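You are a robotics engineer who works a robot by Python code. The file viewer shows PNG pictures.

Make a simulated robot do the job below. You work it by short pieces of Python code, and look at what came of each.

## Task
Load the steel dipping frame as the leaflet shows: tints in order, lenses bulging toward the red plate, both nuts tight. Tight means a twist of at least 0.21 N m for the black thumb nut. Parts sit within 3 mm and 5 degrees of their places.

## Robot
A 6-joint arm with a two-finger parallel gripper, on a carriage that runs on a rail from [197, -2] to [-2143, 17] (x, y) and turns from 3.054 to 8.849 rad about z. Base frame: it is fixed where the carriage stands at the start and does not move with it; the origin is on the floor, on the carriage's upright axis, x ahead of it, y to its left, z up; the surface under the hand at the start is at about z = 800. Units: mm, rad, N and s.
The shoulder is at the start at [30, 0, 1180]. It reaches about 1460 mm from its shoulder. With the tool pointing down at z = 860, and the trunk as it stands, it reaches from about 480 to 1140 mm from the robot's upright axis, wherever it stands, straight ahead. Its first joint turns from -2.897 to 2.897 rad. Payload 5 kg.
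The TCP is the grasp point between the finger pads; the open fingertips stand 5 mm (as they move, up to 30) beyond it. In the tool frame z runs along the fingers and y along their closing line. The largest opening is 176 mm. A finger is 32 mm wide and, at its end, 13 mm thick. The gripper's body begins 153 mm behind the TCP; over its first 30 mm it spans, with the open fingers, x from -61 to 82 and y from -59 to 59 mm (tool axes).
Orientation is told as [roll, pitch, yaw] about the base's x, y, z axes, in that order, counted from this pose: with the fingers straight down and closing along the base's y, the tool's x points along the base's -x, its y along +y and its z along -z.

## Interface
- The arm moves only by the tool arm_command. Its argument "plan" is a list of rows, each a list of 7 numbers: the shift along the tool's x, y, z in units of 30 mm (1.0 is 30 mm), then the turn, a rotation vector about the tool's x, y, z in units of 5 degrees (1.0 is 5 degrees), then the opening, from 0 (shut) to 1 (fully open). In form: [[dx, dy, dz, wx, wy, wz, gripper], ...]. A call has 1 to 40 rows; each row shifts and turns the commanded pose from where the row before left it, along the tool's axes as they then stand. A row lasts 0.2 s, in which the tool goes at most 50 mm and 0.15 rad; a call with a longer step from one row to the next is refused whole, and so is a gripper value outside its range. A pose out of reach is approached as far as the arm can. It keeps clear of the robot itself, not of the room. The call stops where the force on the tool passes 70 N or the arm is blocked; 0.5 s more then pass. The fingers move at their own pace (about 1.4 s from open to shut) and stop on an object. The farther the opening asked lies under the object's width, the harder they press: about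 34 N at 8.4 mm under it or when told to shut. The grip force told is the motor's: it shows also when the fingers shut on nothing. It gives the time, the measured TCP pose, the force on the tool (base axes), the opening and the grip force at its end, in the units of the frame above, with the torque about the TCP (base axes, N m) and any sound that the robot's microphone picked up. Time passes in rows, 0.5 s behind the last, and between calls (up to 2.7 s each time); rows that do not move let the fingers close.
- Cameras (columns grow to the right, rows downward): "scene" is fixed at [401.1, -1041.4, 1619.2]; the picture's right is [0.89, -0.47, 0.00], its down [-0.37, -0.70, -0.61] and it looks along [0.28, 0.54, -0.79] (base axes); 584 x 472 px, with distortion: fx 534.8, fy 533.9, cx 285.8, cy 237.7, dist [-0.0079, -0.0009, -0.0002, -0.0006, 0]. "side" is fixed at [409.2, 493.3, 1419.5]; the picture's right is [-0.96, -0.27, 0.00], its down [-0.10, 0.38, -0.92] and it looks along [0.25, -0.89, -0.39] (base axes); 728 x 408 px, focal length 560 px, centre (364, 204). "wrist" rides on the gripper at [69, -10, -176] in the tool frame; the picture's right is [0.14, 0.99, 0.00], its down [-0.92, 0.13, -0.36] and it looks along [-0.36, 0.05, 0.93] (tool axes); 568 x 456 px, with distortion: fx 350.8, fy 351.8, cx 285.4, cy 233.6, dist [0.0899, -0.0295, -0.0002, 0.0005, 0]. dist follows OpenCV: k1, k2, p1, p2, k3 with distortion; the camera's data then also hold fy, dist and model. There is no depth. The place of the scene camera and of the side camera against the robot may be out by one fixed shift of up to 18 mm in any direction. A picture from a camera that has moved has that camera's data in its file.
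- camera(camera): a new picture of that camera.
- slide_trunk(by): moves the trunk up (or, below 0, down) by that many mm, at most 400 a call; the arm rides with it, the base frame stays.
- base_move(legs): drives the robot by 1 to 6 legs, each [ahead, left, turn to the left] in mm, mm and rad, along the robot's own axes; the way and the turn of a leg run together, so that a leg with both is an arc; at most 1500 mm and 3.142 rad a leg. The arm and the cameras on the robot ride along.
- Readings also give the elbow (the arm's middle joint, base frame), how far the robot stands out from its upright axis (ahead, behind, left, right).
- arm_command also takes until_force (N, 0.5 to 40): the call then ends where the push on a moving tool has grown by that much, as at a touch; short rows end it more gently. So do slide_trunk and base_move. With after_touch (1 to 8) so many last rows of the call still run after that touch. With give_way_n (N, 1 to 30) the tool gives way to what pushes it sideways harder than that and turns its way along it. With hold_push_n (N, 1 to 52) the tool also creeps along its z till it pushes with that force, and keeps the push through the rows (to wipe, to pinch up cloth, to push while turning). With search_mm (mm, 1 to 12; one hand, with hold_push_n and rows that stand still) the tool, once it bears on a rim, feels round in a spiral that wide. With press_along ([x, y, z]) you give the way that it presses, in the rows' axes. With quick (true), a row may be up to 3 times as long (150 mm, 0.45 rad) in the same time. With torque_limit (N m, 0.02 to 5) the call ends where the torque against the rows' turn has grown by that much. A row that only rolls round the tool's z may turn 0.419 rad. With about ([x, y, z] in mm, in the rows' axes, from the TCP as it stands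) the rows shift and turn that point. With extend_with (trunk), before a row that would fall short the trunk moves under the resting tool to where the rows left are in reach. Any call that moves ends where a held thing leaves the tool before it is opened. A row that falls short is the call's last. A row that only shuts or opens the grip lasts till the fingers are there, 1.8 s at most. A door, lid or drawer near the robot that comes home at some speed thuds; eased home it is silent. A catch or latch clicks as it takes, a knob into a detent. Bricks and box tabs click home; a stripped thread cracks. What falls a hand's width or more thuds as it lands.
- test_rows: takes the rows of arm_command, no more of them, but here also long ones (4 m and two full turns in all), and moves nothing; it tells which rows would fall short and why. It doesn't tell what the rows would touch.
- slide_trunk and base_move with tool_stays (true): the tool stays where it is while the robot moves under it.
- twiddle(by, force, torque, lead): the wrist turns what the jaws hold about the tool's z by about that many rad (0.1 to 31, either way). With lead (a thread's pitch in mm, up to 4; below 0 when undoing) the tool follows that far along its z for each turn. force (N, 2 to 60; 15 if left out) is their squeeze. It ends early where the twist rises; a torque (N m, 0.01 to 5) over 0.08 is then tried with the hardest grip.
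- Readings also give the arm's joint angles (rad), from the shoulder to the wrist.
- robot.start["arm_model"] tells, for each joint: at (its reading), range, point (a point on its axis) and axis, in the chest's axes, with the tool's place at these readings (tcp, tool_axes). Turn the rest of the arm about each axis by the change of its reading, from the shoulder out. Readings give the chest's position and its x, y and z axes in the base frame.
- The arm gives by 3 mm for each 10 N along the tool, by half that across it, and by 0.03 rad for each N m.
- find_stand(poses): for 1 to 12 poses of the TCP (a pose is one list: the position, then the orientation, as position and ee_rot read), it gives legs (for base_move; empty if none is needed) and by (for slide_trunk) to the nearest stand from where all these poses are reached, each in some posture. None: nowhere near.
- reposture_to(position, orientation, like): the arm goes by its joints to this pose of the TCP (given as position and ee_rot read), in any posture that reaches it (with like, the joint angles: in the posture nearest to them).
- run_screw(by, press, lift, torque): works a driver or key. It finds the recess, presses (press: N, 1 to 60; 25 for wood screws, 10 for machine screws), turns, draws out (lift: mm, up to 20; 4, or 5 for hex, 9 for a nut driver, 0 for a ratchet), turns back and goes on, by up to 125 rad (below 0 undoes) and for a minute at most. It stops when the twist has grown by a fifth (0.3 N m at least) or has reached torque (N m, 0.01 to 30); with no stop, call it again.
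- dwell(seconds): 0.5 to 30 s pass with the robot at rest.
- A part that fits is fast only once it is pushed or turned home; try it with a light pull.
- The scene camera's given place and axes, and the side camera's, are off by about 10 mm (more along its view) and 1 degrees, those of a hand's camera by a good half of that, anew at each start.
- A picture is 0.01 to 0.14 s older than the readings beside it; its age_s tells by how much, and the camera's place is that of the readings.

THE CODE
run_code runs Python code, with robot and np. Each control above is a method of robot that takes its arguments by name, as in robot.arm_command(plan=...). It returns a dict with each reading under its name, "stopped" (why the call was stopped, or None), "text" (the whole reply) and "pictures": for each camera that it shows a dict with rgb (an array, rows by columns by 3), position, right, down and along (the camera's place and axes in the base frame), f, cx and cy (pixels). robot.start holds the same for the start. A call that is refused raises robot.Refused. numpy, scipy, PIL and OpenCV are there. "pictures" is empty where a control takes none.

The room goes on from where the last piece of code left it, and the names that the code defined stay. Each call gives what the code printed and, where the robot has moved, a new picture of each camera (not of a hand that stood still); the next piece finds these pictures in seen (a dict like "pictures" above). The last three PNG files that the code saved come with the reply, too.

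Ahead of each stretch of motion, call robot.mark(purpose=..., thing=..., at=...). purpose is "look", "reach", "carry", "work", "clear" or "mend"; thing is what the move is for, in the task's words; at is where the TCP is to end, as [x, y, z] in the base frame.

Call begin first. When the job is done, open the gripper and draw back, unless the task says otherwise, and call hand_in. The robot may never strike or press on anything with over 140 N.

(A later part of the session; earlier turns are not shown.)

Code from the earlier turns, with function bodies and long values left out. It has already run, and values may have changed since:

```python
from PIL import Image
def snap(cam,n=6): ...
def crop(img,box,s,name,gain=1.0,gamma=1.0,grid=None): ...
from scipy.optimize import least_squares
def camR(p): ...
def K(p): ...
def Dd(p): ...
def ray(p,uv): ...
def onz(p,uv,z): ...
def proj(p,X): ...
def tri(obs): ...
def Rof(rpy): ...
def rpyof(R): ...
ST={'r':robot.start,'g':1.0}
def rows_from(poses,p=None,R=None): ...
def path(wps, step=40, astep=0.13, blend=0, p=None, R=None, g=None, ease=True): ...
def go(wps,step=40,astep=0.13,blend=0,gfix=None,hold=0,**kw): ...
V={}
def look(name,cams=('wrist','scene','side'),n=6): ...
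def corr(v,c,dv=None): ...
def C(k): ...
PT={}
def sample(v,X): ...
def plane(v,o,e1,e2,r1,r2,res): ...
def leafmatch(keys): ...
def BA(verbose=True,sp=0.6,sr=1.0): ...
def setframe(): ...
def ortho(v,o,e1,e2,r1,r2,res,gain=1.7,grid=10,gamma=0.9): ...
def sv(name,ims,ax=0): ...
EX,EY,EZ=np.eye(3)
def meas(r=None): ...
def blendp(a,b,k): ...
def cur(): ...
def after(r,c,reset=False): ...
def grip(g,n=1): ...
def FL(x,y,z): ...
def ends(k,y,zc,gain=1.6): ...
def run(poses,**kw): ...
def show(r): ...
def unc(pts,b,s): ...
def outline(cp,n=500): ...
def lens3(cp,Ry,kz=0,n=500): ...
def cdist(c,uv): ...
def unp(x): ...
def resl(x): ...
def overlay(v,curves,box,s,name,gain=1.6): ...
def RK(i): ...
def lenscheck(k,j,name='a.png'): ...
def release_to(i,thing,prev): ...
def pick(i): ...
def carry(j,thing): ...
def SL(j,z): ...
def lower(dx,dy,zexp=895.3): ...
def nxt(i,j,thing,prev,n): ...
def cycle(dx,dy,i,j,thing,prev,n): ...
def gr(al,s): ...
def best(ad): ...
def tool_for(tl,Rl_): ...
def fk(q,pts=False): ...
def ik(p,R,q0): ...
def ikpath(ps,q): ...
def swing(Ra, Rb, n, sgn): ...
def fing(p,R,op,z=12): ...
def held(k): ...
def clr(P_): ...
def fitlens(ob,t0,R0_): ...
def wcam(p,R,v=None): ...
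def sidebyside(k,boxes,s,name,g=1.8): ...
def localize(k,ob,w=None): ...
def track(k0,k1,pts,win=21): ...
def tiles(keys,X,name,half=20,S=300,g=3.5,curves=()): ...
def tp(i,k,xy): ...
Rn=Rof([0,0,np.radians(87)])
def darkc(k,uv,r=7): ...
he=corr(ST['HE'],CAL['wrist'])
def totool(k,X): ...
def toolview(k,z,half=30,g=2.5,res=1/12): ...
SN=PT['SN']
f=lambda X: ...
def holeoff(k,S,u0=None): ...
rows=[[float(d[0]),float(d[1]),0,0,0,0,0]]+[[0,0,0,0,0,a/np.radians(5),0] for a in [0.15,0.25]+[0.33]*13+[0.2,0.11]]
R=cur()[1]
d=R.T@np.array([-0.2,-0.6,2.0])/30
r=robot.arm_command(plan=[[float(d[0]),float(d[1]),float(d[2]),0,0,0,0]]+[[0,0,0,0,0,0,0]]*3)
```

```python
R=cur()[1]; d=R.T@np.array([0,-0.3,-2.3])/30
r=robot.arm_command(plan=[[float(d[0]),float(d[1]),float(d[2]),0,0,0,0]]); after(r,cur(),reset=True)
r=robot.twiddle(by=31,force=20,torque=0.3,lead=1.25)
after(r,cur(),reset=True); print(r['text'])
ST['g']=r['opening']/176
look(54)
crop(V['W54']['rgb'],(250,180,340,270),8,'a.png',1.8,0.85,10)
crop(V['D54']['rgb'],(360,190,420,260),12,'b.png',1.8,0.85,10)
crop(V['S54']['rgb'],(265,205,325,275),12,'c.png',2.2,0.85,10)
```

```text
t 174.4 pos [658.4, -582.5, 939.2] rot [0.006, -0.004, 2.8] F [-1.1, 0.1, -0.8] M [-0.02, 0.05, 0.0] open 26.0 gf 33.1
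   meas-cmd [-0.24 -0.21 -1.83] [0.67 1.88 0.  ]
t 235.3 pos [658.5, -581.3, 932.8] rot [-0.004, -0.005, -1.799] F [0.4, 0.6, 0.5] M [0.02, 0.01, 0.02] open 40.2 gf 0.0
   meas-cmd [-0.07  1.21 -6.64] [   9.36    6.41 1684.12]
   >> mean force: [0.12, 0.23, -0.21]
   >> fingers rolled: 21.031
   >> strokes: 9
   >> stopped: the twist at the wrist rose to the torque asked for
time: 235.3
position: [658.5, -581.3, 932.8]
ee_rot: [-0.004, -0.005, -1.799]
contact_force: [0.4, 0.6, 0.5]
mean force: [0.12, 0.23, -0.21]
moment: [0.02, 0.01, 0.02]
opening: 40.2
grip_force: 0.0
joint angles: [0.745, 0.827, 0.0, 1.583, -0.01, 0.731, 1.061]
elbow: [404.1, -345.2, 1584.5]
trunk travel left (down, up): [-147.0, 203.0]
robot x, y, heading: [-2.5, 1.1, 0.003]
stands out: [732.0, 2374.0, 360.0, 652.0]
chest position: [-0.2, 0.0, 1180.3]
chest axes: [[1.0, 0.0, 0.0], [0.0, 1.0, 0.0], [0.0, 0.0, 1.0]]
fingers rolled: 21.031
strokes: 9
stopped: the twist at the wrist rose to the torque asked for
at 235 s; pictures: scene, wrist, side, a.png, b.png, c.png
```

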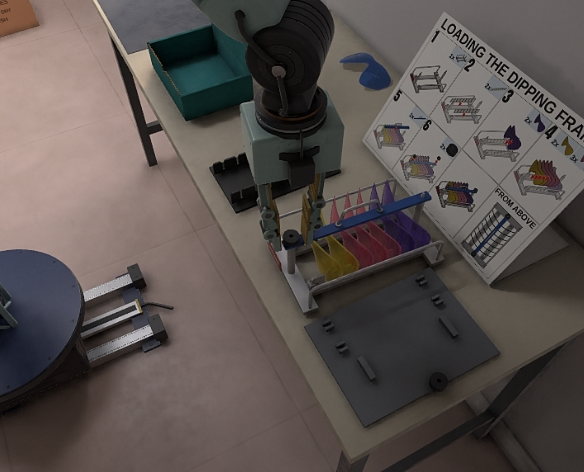

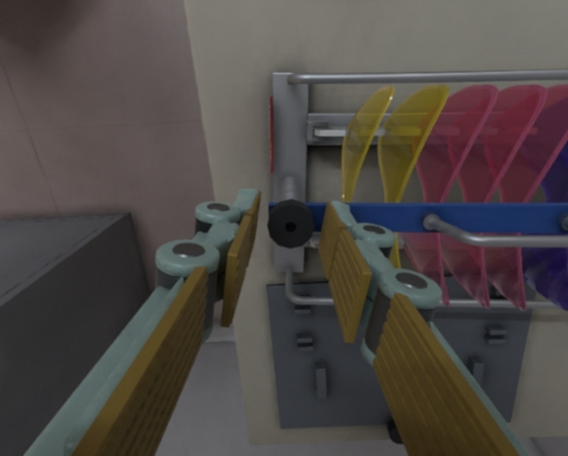

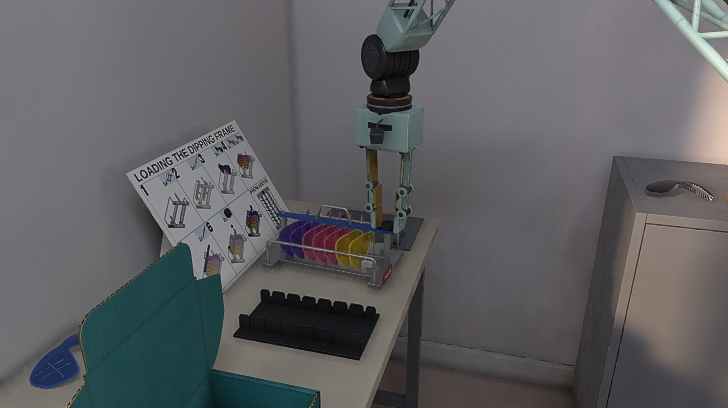

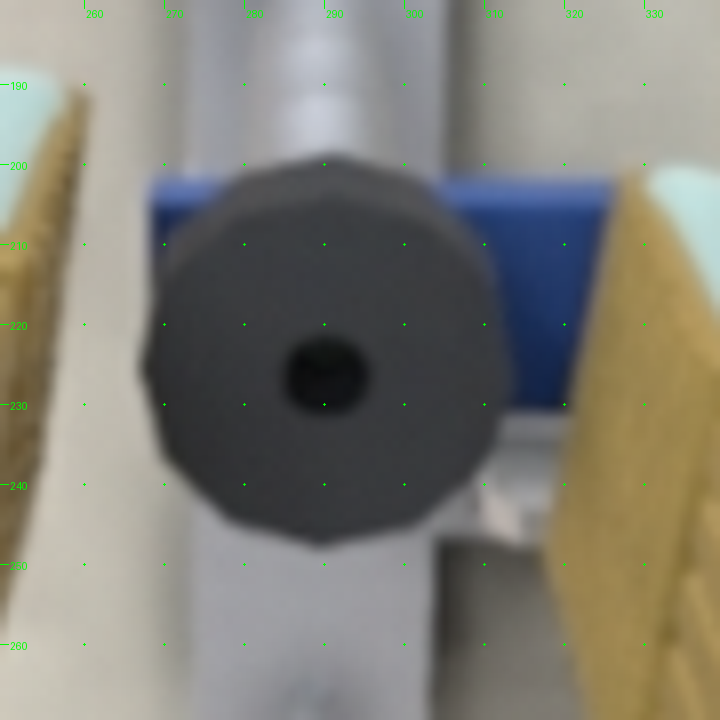

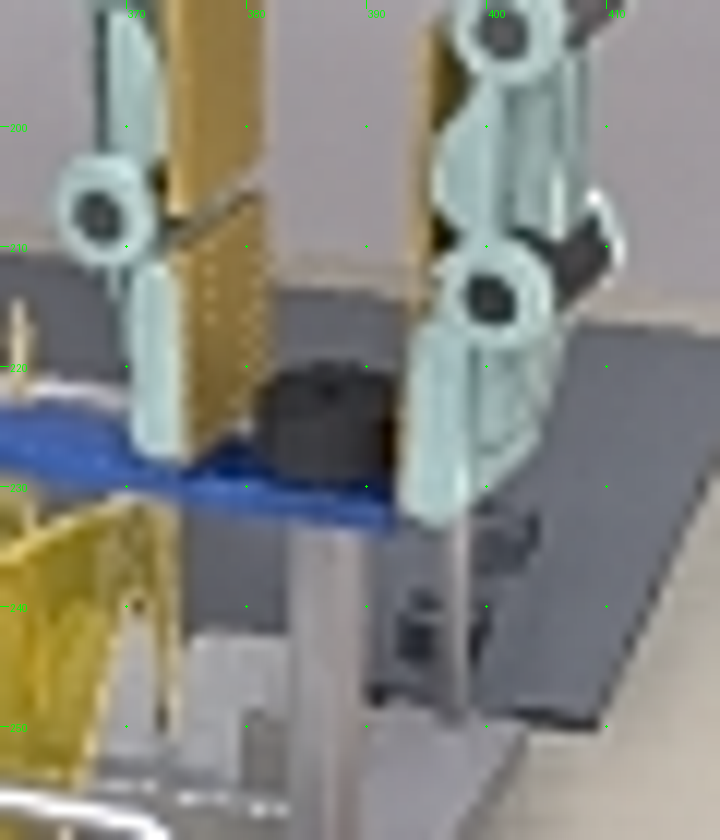

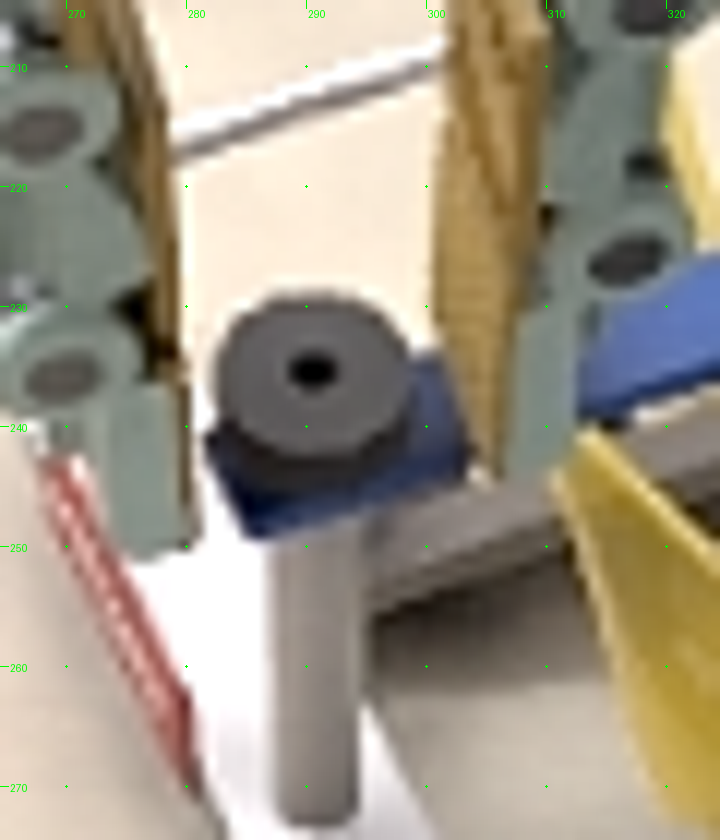

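```python
h1=np.array(darkc('S54',(290.5,235.4),3))
a=V['D54']['rgb'].mean(-1); print(np.round(a[218:233,380:393]))
s=least_squares(lambda X: np.r_[proj(C('S54'),X)-h1,proj(C('D54'),X)-np.array([387.0,221.7])],SN+[0,0,15]); print(s.x,s.x-SN,s.fun)
pts=[proj(C('S51'),PT[n]) for n in ('F1','F2','F7','SF','T1','T3')]
print(track('S51','S54',pts)-np.array(pts))
sidebyside('S54',[(250,170,460,320)],5,'a.png',1.7)
sidebyside('D54',[(255,190,420,300)],7,'b.png',1.7)
a=V['W54']['rgb']; Image.fromarray((255*np.clip(a*1.4/255,0,1)**0.9).astype(np.uint8)).resize((1136,912),Image.BICUBIC).save('c.png')
```

```text
[[55. 47. 50. 46. 49. 48. 48. 48. 48. 50. 50. 47. 45.]
 [45. 55. 45. 50. 51. 52. 51. 52. 52. 52. 51. 47. 45.]
 [53. 46. 54. 46. 39. 38. 25. 25. 32. 28. 43. 47. 50.]
 [43. 51. 38. 18. 18. 20. 20. 21. 21. 19. 18. 18. 24.]
 [47. 28. 16. 19. 22. 22. 17. 12. 18. 22. 20. 19. 15.]
 [46. 27. 18. 22. 22. 23. 21. 18. 21. 22. 21. 21. 16.]
 [51. 25. 17. 21. 21. 23. 23. 25. 25. 22. 23. 22. 14.]
 [70. 32. 20. 26. 27. 28. 28. 26. 25. 22. 20. 11.  4.]
 [39. 24. 20. 27. 26. 27. 27. 25. 24. 22. 18. 13.  6.]
 [17. 24. 21. 27. 26. 27. 27. 25. 24. 21. 18. 13.  5.]
 [24. 22. 24. 27. 27. 27. 28. 25. 24. 21. 18. 13.  5.]
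 [24. 22. 18. 26. 28. 29. 28. 26. 26. 24. 19. 15. 15.]
 [57. 52. 36. 27. 22. 20. 25. 21. 20. 14. 15. 16. 19.]
 [54. 49. 50. 50. 50. 47. 44. 45. 33. 30. 30. 19. 20.]
 [51. 47. 46. 43. 44. 42. 39. 42. 46. 48. 50. 48. 36.]]
[ 657.8  -582.19  917.26] [-0.6   0.06  9.41] [ 0.15 -0.11  0.22  0.1 ]
[[-0.45 -0.37]
 [-0.53 -0.23]
 [-0.24  0.1 ]
 [-0.13  0.06]
 [-0.17 -0.47]
 [-0.02  0.  ]]
at 235 s; pictures: a.png, b.png, c.png
```

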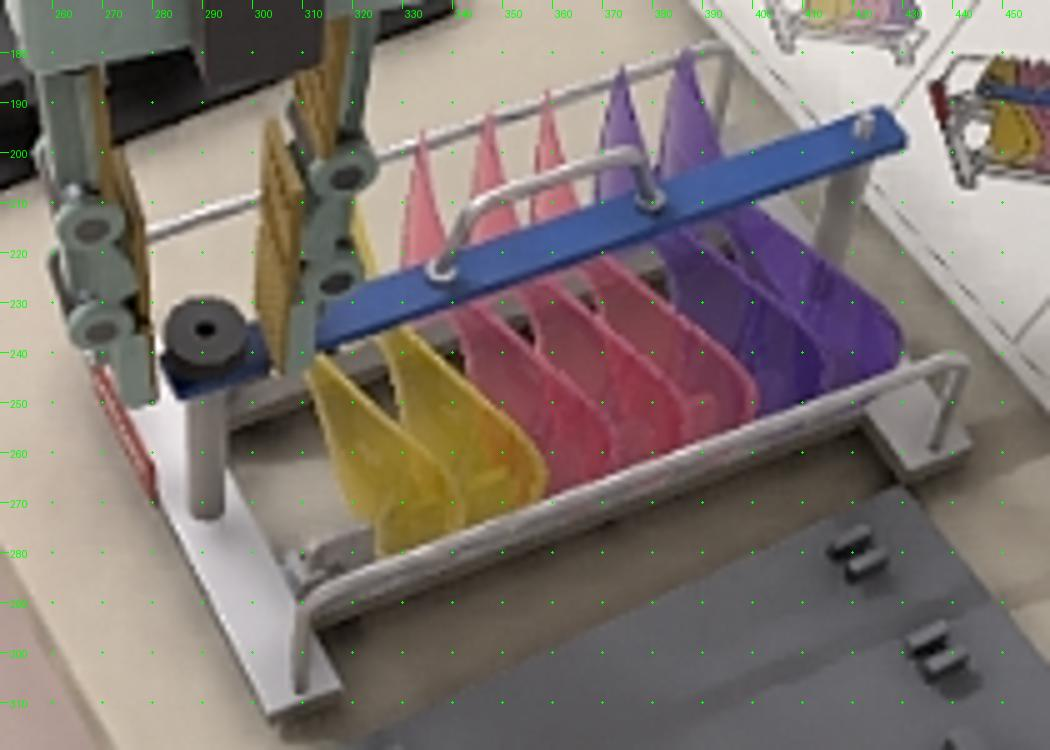

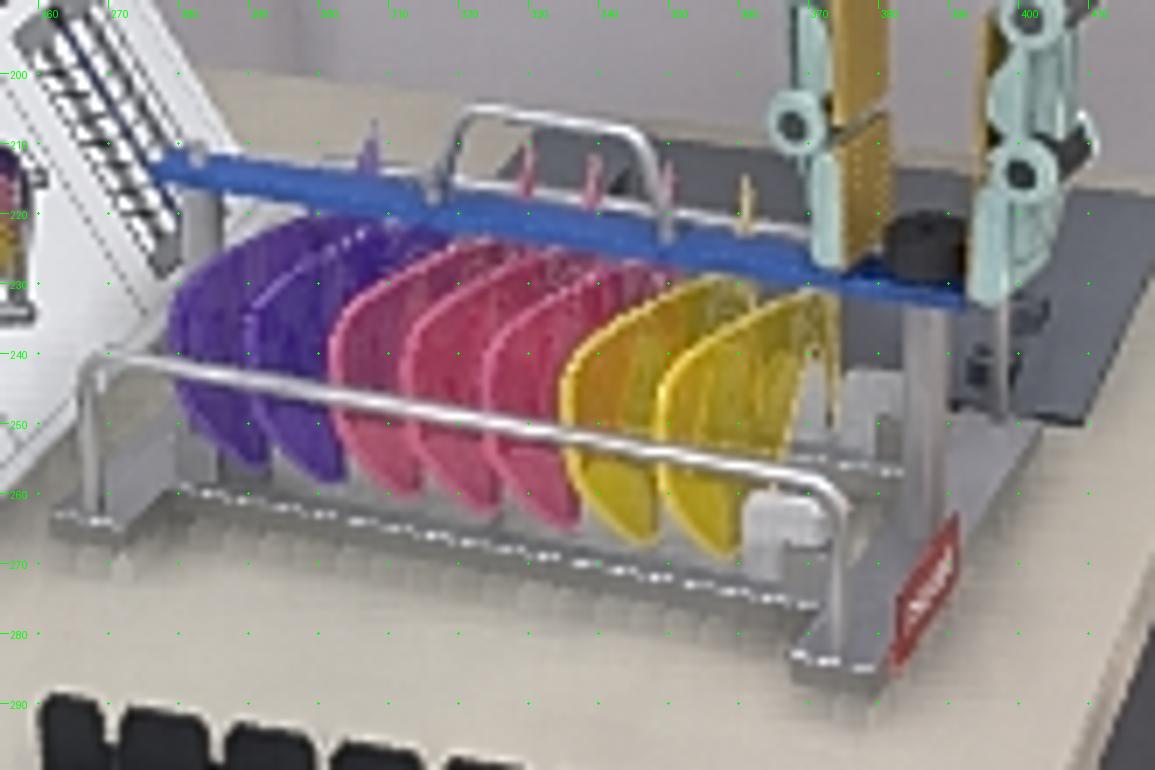

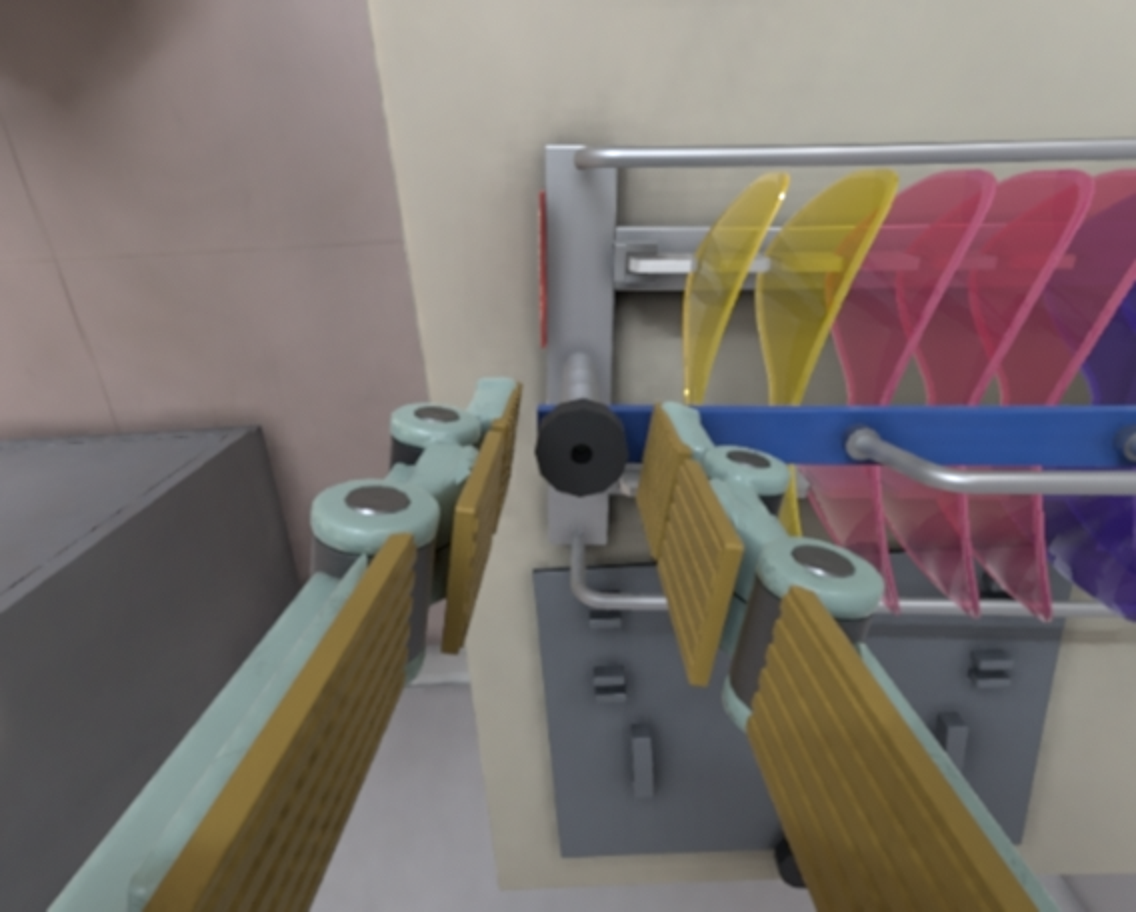

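```python
p,R=cur(); N2=PT['N2']
R2=Rof([0,0,np.radians(-3)])
g=42/176
robot.mark(purpose='clear',thing='black thumb nut',at=[float(p[0]),float(p[1]),975.])
ST['g']=g
r=go([([p[0],p[1],975.],Rof([0,0,-1.75]),g)],step=30)
robot.mark(purpose='reach',thing='second black thumb nut',at=[float(N2[0]),float(N2[1]),838.5])
r=go([([662,-700,975.],Rof([0,0,-1.1]),g),([N2[0]-90,N2[1],880.],R2,g)],step=40,astep=0.14,blend=35)
r=robot.base_move(legs=[[90,0,0]]); after(r,cur(),reset=True); print(r['text'])
look(55)
a=V['W55']['rgb']; Image.fromarray((255*np.clip(a*1.4/255,0,1)**0.9).astype(np.uint8)).resize((1136,912),Image.BICUBIC).save('a.png')
sv('b.png',[ortho(C('W55'),[0,0,821.3],EX,EY,(N2[0]-30,N2[0]+30),(N2[1]-30,N2[1]+30),1/12,2.5,grid=5)],1)
```

```text
t 236.4 pos [657.3, -583.1, 975.5] rot [0.002, 0.0, -1.754] F [0.7, -0.4, -0.6] M [0.02, 0.02, -0.02] open 43.2 gf 0.1
   meas-cmd [-1.14 -1.71  0.5 ] [-0.36 -1.97 -4.  ]
t 239.7 pos [671.6, -872.7, 880.2] rot [0.003, 0.004, -0.047] F [-1.0, -0.9, 0.7] M [0.03, -0.05, -0.01] open 43.2 gf 0.0
   meas-cmd [ 0.61 -1.63  0.2 ] [3.19 3.85 5.35]
t 241.0 pos [760.5, -873.5, 879.8] rot [0.001, 0.0, -0.05] F [0.6, 0.2, 0.3] M [0.03, 0.01, 0.02] open 43.2 gf 0.1
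   meas-cmd [89.31 -1.89 -0.27] [-0.06 -1.33  0.57]
time: 241.0
position: [760.5, -873.5, 879.8]
ee_rot: [0.001, 0.0, -0.05]
contact_force: [0.6, 0.2, 0.3]
moment: [0.03, 0.01, 0.02]
opening: 43.2
grip_force: 0.1
joint angles: [0.935, 1.246, 0.0, 0.703, 0.0, 1.196, -0.887]
elbow: [490.5, -508.8, 1344.6]
trunk travel left (down, up): [-147.0, 203.0]
robot x, y, heading: [86.2, 1.1, -0.003]
stands out: [738.0, 2463.0, 360.0, 939.0]
chest position: [90.2, -0.3, 1181.7]
chest axes: [[1.0, -0.001, 0.0], [0.001, 1.0, 0.0], [0.0, 0.0, 1.0]]
at 241 s; pictures: scene, wrist, side, a.png, b.png
```

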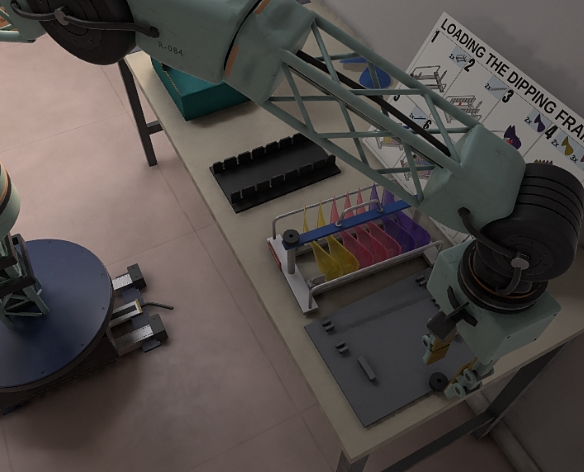

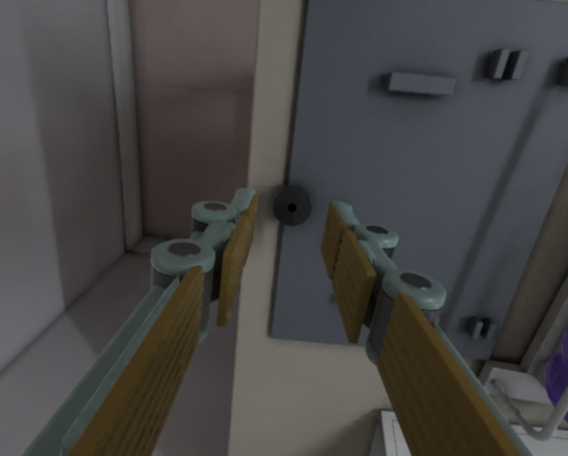

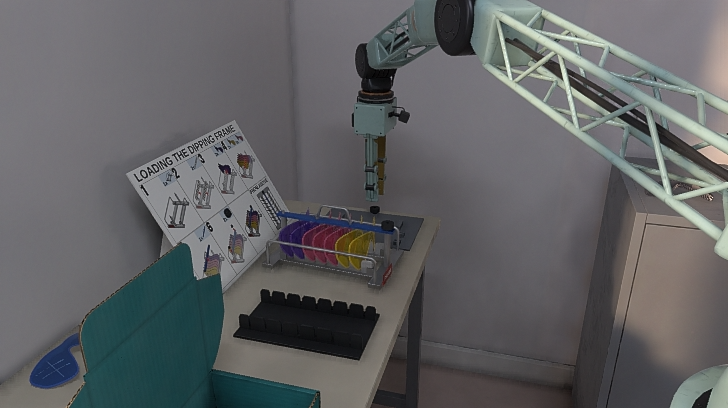

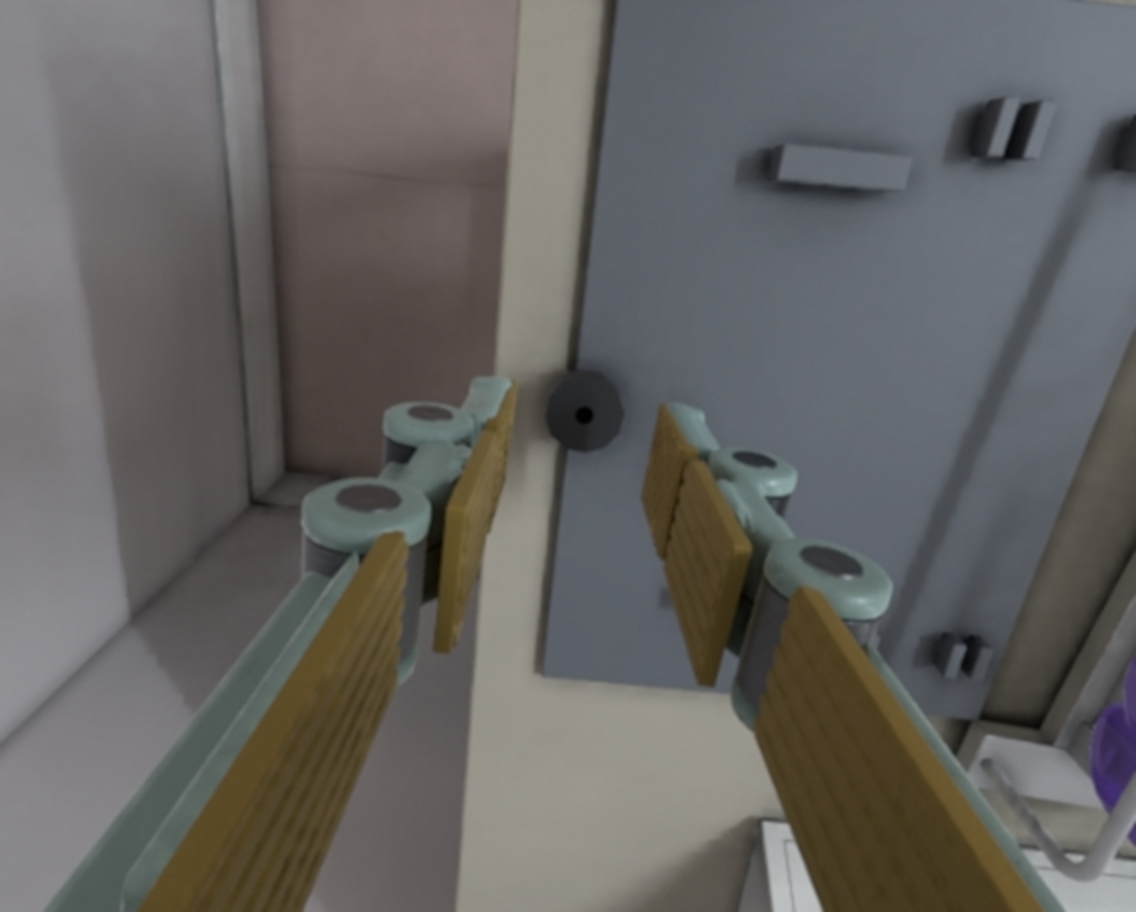

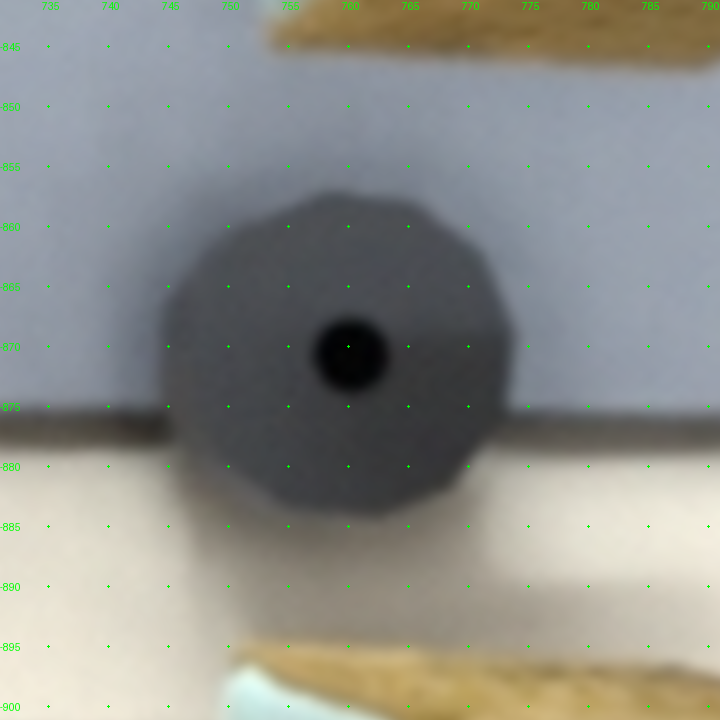

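```python
hp=darkc('W55',(292,207),6); X=onz(C('W55'),hp,821.3); t=totool('W55',X); print(X,t)
p,R=cur(); q=p+R@np.array([t[0],t[1],0]); print(q)
R2=Rof([0,0,np.radians(22.5)])
r=go([([q[0],q[1],839.8],R2,42/176)],step=14,astep=0.14,hold=1)
look(56)
hp=darkc('W56',(290.5,225),7); print(hp,[onz(dict(he),hp,z) for z in (17.2,18.5)])
sv('a.png',[toolview('W56',17.5)],1)
crop(V['D56']['rgb'],(350,170,400,225),14,'b.png',1.8,0.85,10)
crop(V['S56']['rgb'],(405,335,475,415),10,'c.png',2.2,0.85,10)
```

```text
[ 760.26 -870.86  821.3 ] [-0.55  1.49 57.36]
[ 761.04 -872.07  879.71]
t 243.1 pos [760.6, -873.1, 838.8] rot [0.006, -0.001, 0.389] F [0.0, 0.1, 0.7] M [-0.02, -0.02, 0.02] open 43.2 gf 0.0
   meas-cmd [-0.44 -1.03 -1.  ] [ 5.93  1.36 -3.7 ]
(np.float64(291.1216269943453), np.float64(227.66969419180737)) [array([-0.81,  0.53, 17.2 ]), array([-1.29,  0.63, 18.5 ])]
at 243 s; pictures: scene, wrist, side, a.png, b.png, c.png
```

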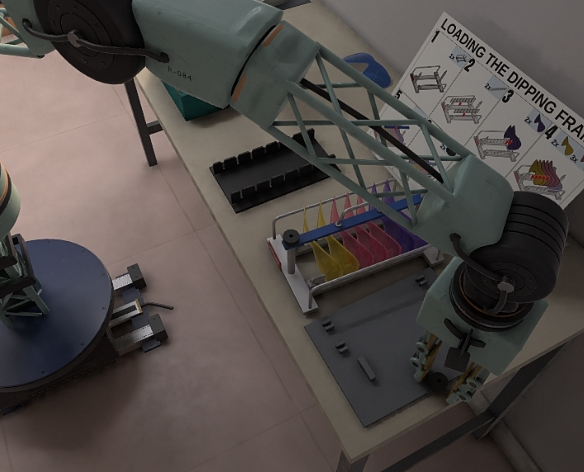

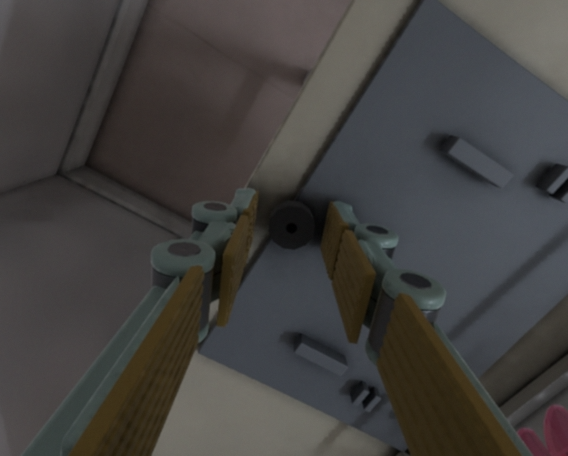

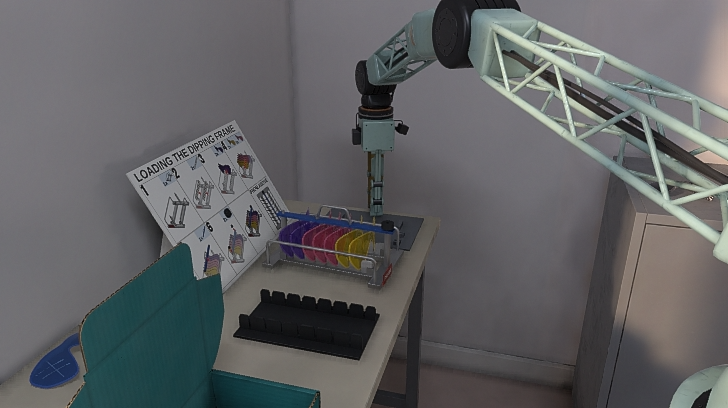

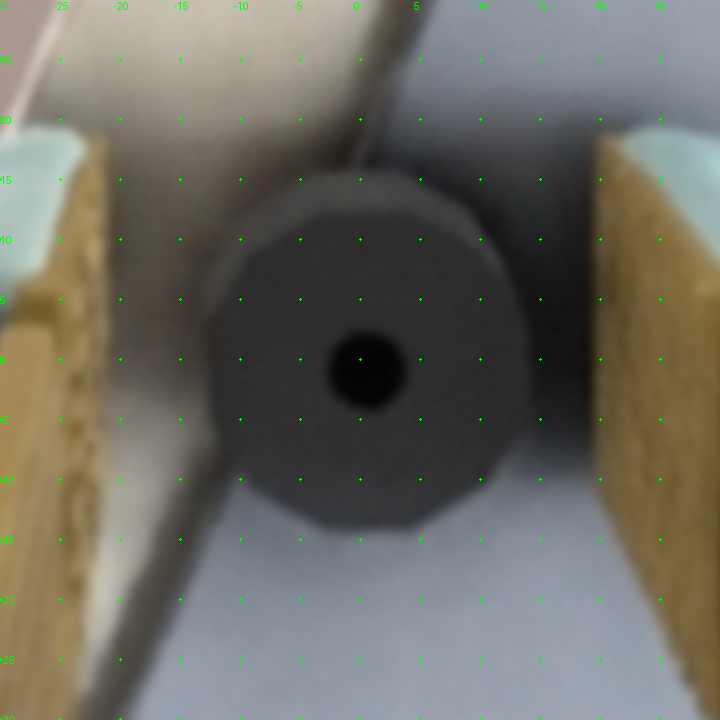

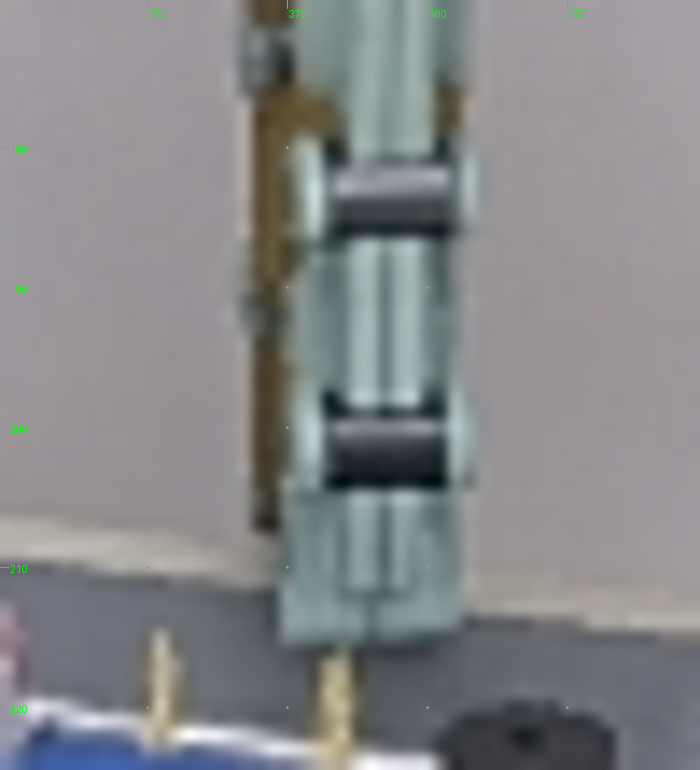

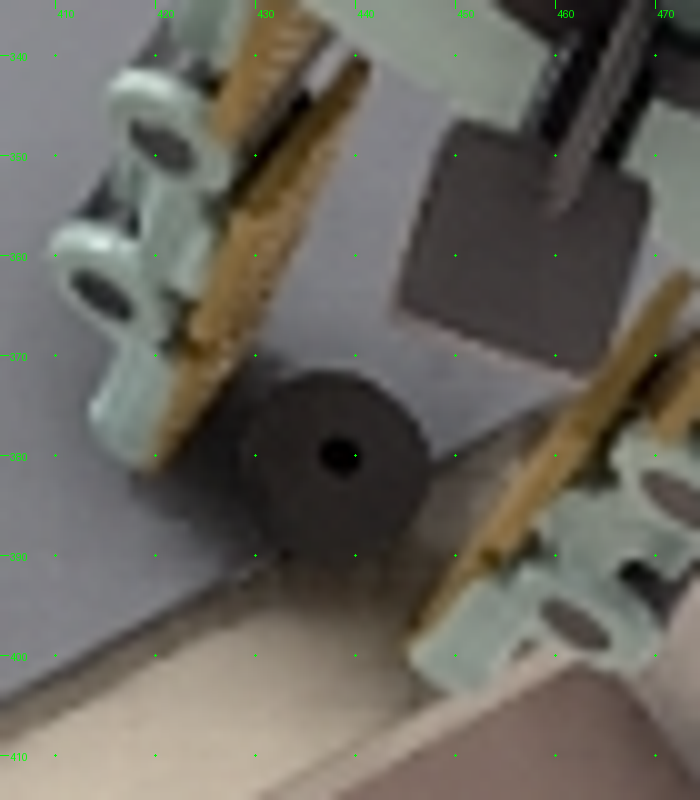

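```python
p,R=cur()
r=robot.arm_command(plan=[[-0.7/30,0.4/30,0,0,0,0,36/176],[0,0,0,0,0,0,0]]); ST['g']=0; after(r,(p+R@np.array([-0.7,0.4,0]),R))
look(57)
hp=darkc('W57',(290.5,226),7); print(hp,[onz(dict(he),hp,z) for z in (16,17.2,18.5)])
sv('a.png',[toolview('W57',17.5)],1)
```

```text
t 244.1 pos [761.5, -872.2, 841.0] rot [0.006, -0.001, 0.389] F [0.4, -0.6, 0.2] M [0.02, -0.02, -0.02] open 28.2 gf 33.8
   meas-cmd [ 0.19 -0.25  1.7 ] [ 2.96  0.68 -1.85]
(np.float64(290.2863612147043), np.float64(225.70031965903038)) [array([ 0.77, -0.23, 16.  ]), array([ 0.33, -0.14, 17.2 ]), array([-0.14, -0.05, 18.5 ])]
at 244 s; pictures: scene, wrist, side, a.png
```

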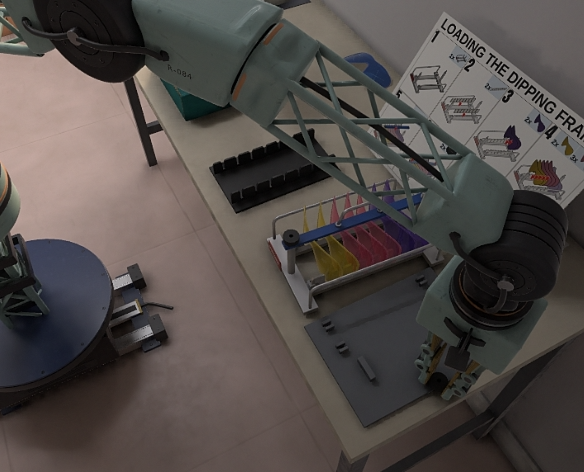

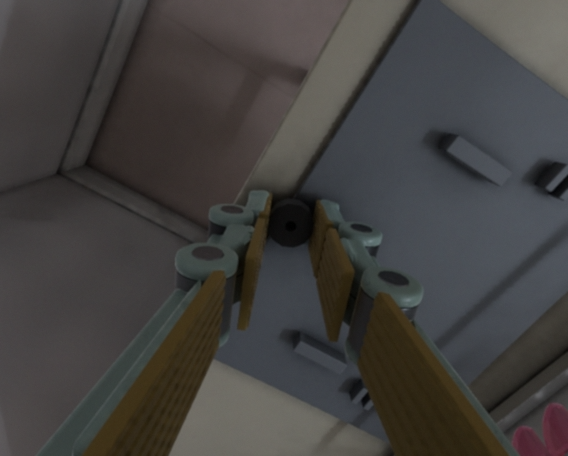

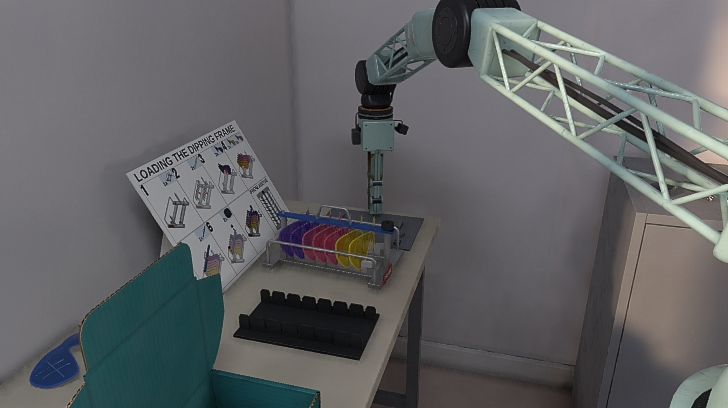

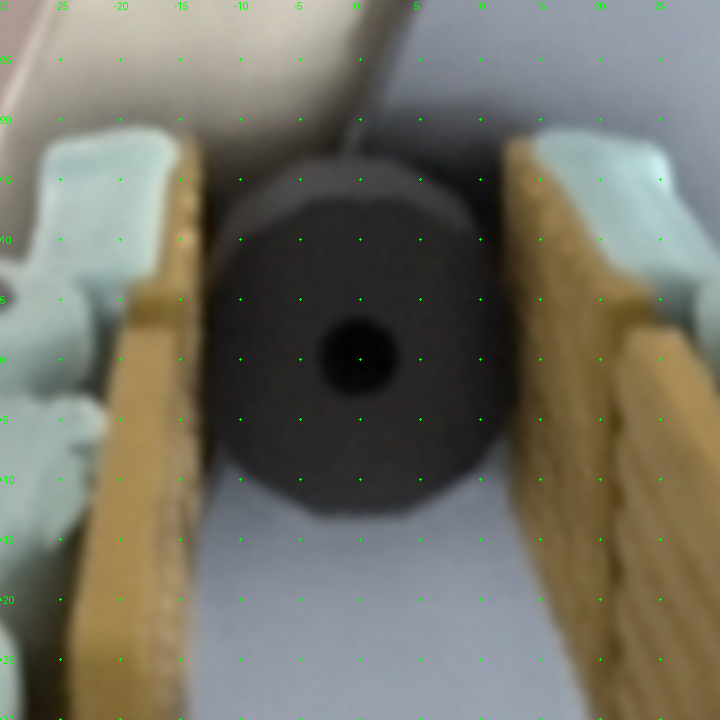

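```python
SF=PT['SF']
tg=np.array([SF[0],SF[1],957.])+Rn[:,0]*30
robot.mark(purpose='carry',thing='second black thumb nut',at=[float(SF[0]),float(SF[1]),942.])
p0=cur()[0]
r=go([(p0+[2,5,55],Rof([0,0,0.5]),0),([860,-715,966],Rof([0,0,1.25]),0),(tg,Rn,0)],step=40,blend=35,hold=2)
look(58)
a=V['W58']['rgb']; Image.fromarray((255*np.clip(a*1.4/255,0,1)**0.9).astype(np.uint8)).resize((1136,912),Image.BICUBIC).save('a.png')
crop(a,(250,190,340,310),9,'b.png',1.8,0.85,10)
for n in ('SF','F5','F6','F7','T2'): print(n, proj(C('W58'),PT[n]))
print(darkc('W58',(290.5,226),7))
```

```text
t 246.8 pos [906.1, -632.2, 955.7] rot [0.002, 0.0, 1.518] F [-0.3, 0.6, -0.2] M [0.02, -0.03, 0.01] open 28.2 gf 33.3
   meas-cmd [-0.8  -0.25 -1.3 ] [ 0.11  2.   -0.44]
   >> mean force: [0.21, 0.51, -0.28]
SF [282.77 253.23]
F5 [315.71 118.91]
F6 [281.9  289.65]
F7 [282.96 114.26]
T2 [317.51 119.33]
(np.float64(290.23634128224177), np.float64(226.3379267949079))
at 247 s; pictures: scene, wrist, side, a.png, b.png
```

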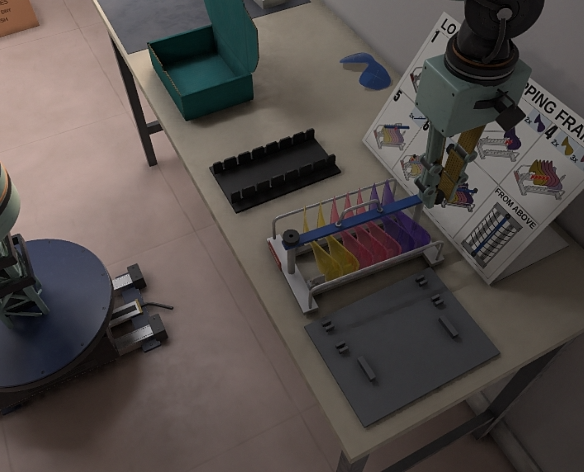

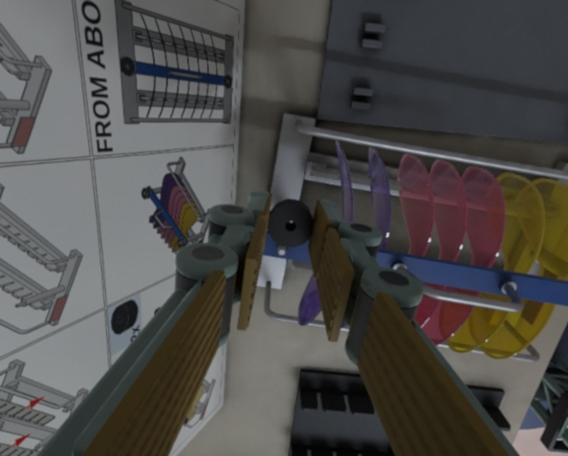

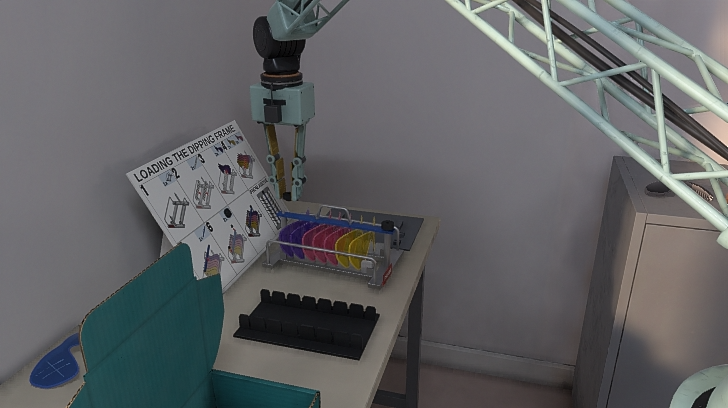

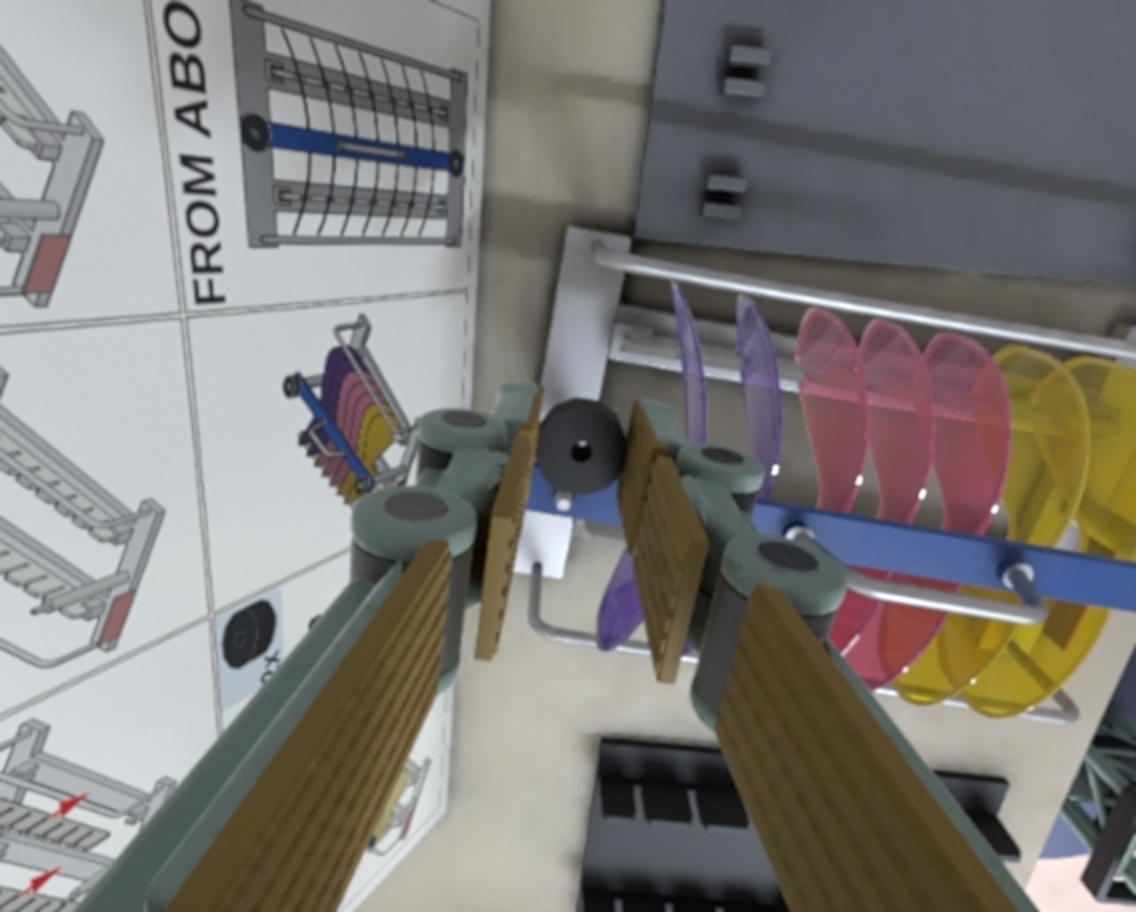

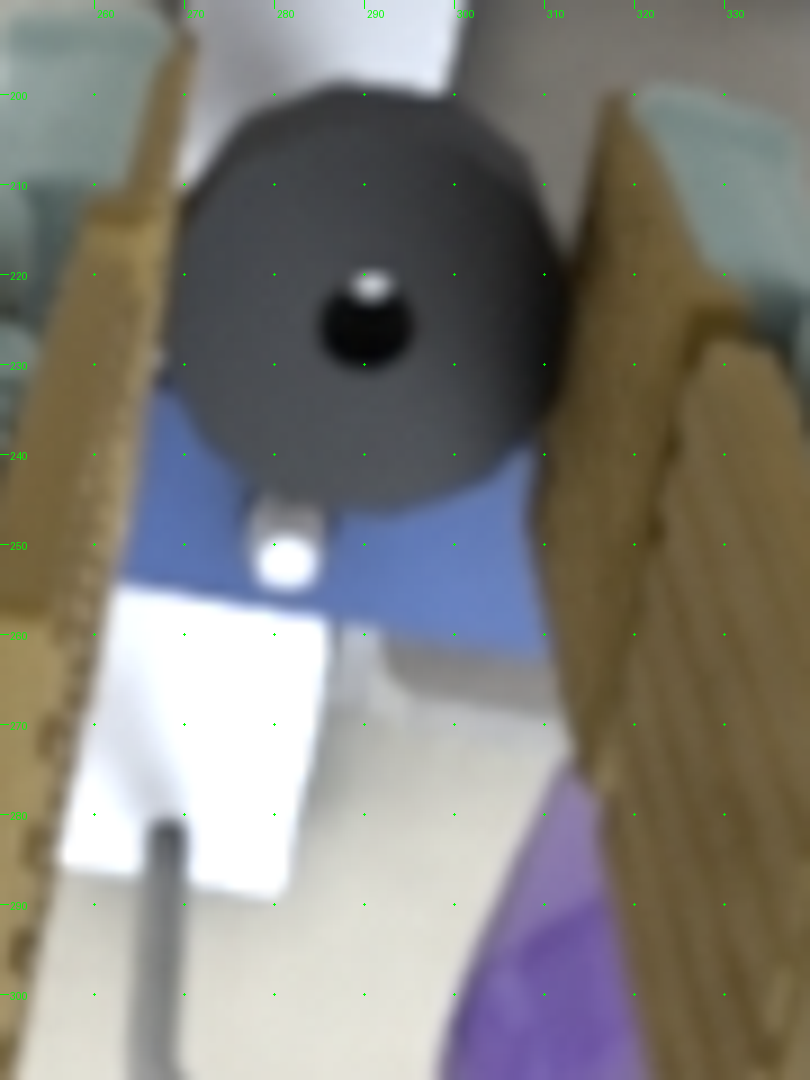

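```python
localize('W58',{'SF':(281.3,252.0),'F6':(281.0,289.7),'F7':(283.2,112.8),'F5':(315.3,118.0)})
Xs=onz(C('W58'),(281.3,252.0),907.8); t=totool('W58',Xs); print(Xs,t)
h=onz(dict(he),(290.3,225.7),17.5); print(h)
p,R=cur(); q=p+R@np.array([t[0]-h[0],t[1]-h[1],0]); print(p,q)
q[:2]=(q[:2]+[908.4,-601.7])/2
r=go([([q[0],q[1]-3,950.],Rn,0),([q[0],q[1],946.],Rn,0)],step=16,blend=4,hold=1)
look(59)
h1=holeoff(59,SF); print(h1, proj(C('S59'),SF+[0,0,20]),proj(C('D59'),SF+[0,0,20]))
for n in ('F5','F6','F7','T2'): print(n, proj(C('W59'),PT[n]))
sidebyside('W59',[(280,65,340,95),(250,250,300,280)],9,'a.png',1.4)
crop(V['D59']['rgb'],(255,170,315,240),12,'b.png',1.8,0.85,10)
crop(V['S59']['rgb'],(395,155,455,225),12,'c.png',2.2,0.85,10)
```

```text
dv [-0.77  0.92 -0.39 -0.48 -0.84  2.04] res [[ 0.47  0.13 -0.76 -0.05]
 [ 0.2  -0.6   0.32 -0.13]]
[ 908.81 -602.12  907.8 ] [-30.66  -1.24  46.92]
[ 0.23 -0.11 17.5 ]
[ 906.7  -632.01  956.67] [ 909.44 -601.23  956.67]
t 248.1 pos [909.3, -600.3, 945.8] rot [0.002, 0.0, 1.518] F [0.4, -0.8, -0.6] M [0.04, -0.02, -0.02] open 28.2 gf 33.8
   meas-cmd [ 0.38  1.16 -0.2 ] [ 0.11  2.   -0.44]
[282 203]
[[ 44.  62.  97.  97.  81.  62.  60.  92.  99.]
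 [ 30.  15.  21.  21.  18.  13.  36.  93. 101.]
 [ 16.  17.  18.  13.  10.  13.  50.  87. 100.]
 [ 18.  20.  20.  20.  16.  15.  38.  86. 101.]
 [ 20.  20.  19.  20.  20.  16.  42.  87. 100.]
 [ 24.  22.  23.  22.  21.  15.  27.  89. 102.]
 [ 23.  23.  23.  22.  23.  17.  30.  95. 105.]]
[426.64 187.26] [424.81 185.16] [282.08 201.85]
F5 [328.12  77.37]
F6 [289.74 267.11]
F7 [292.74  72.14]
T2 [329.78  78.85]
at 248 s; pictures: scene, wrist, side, a.png, b.png, c.png
```

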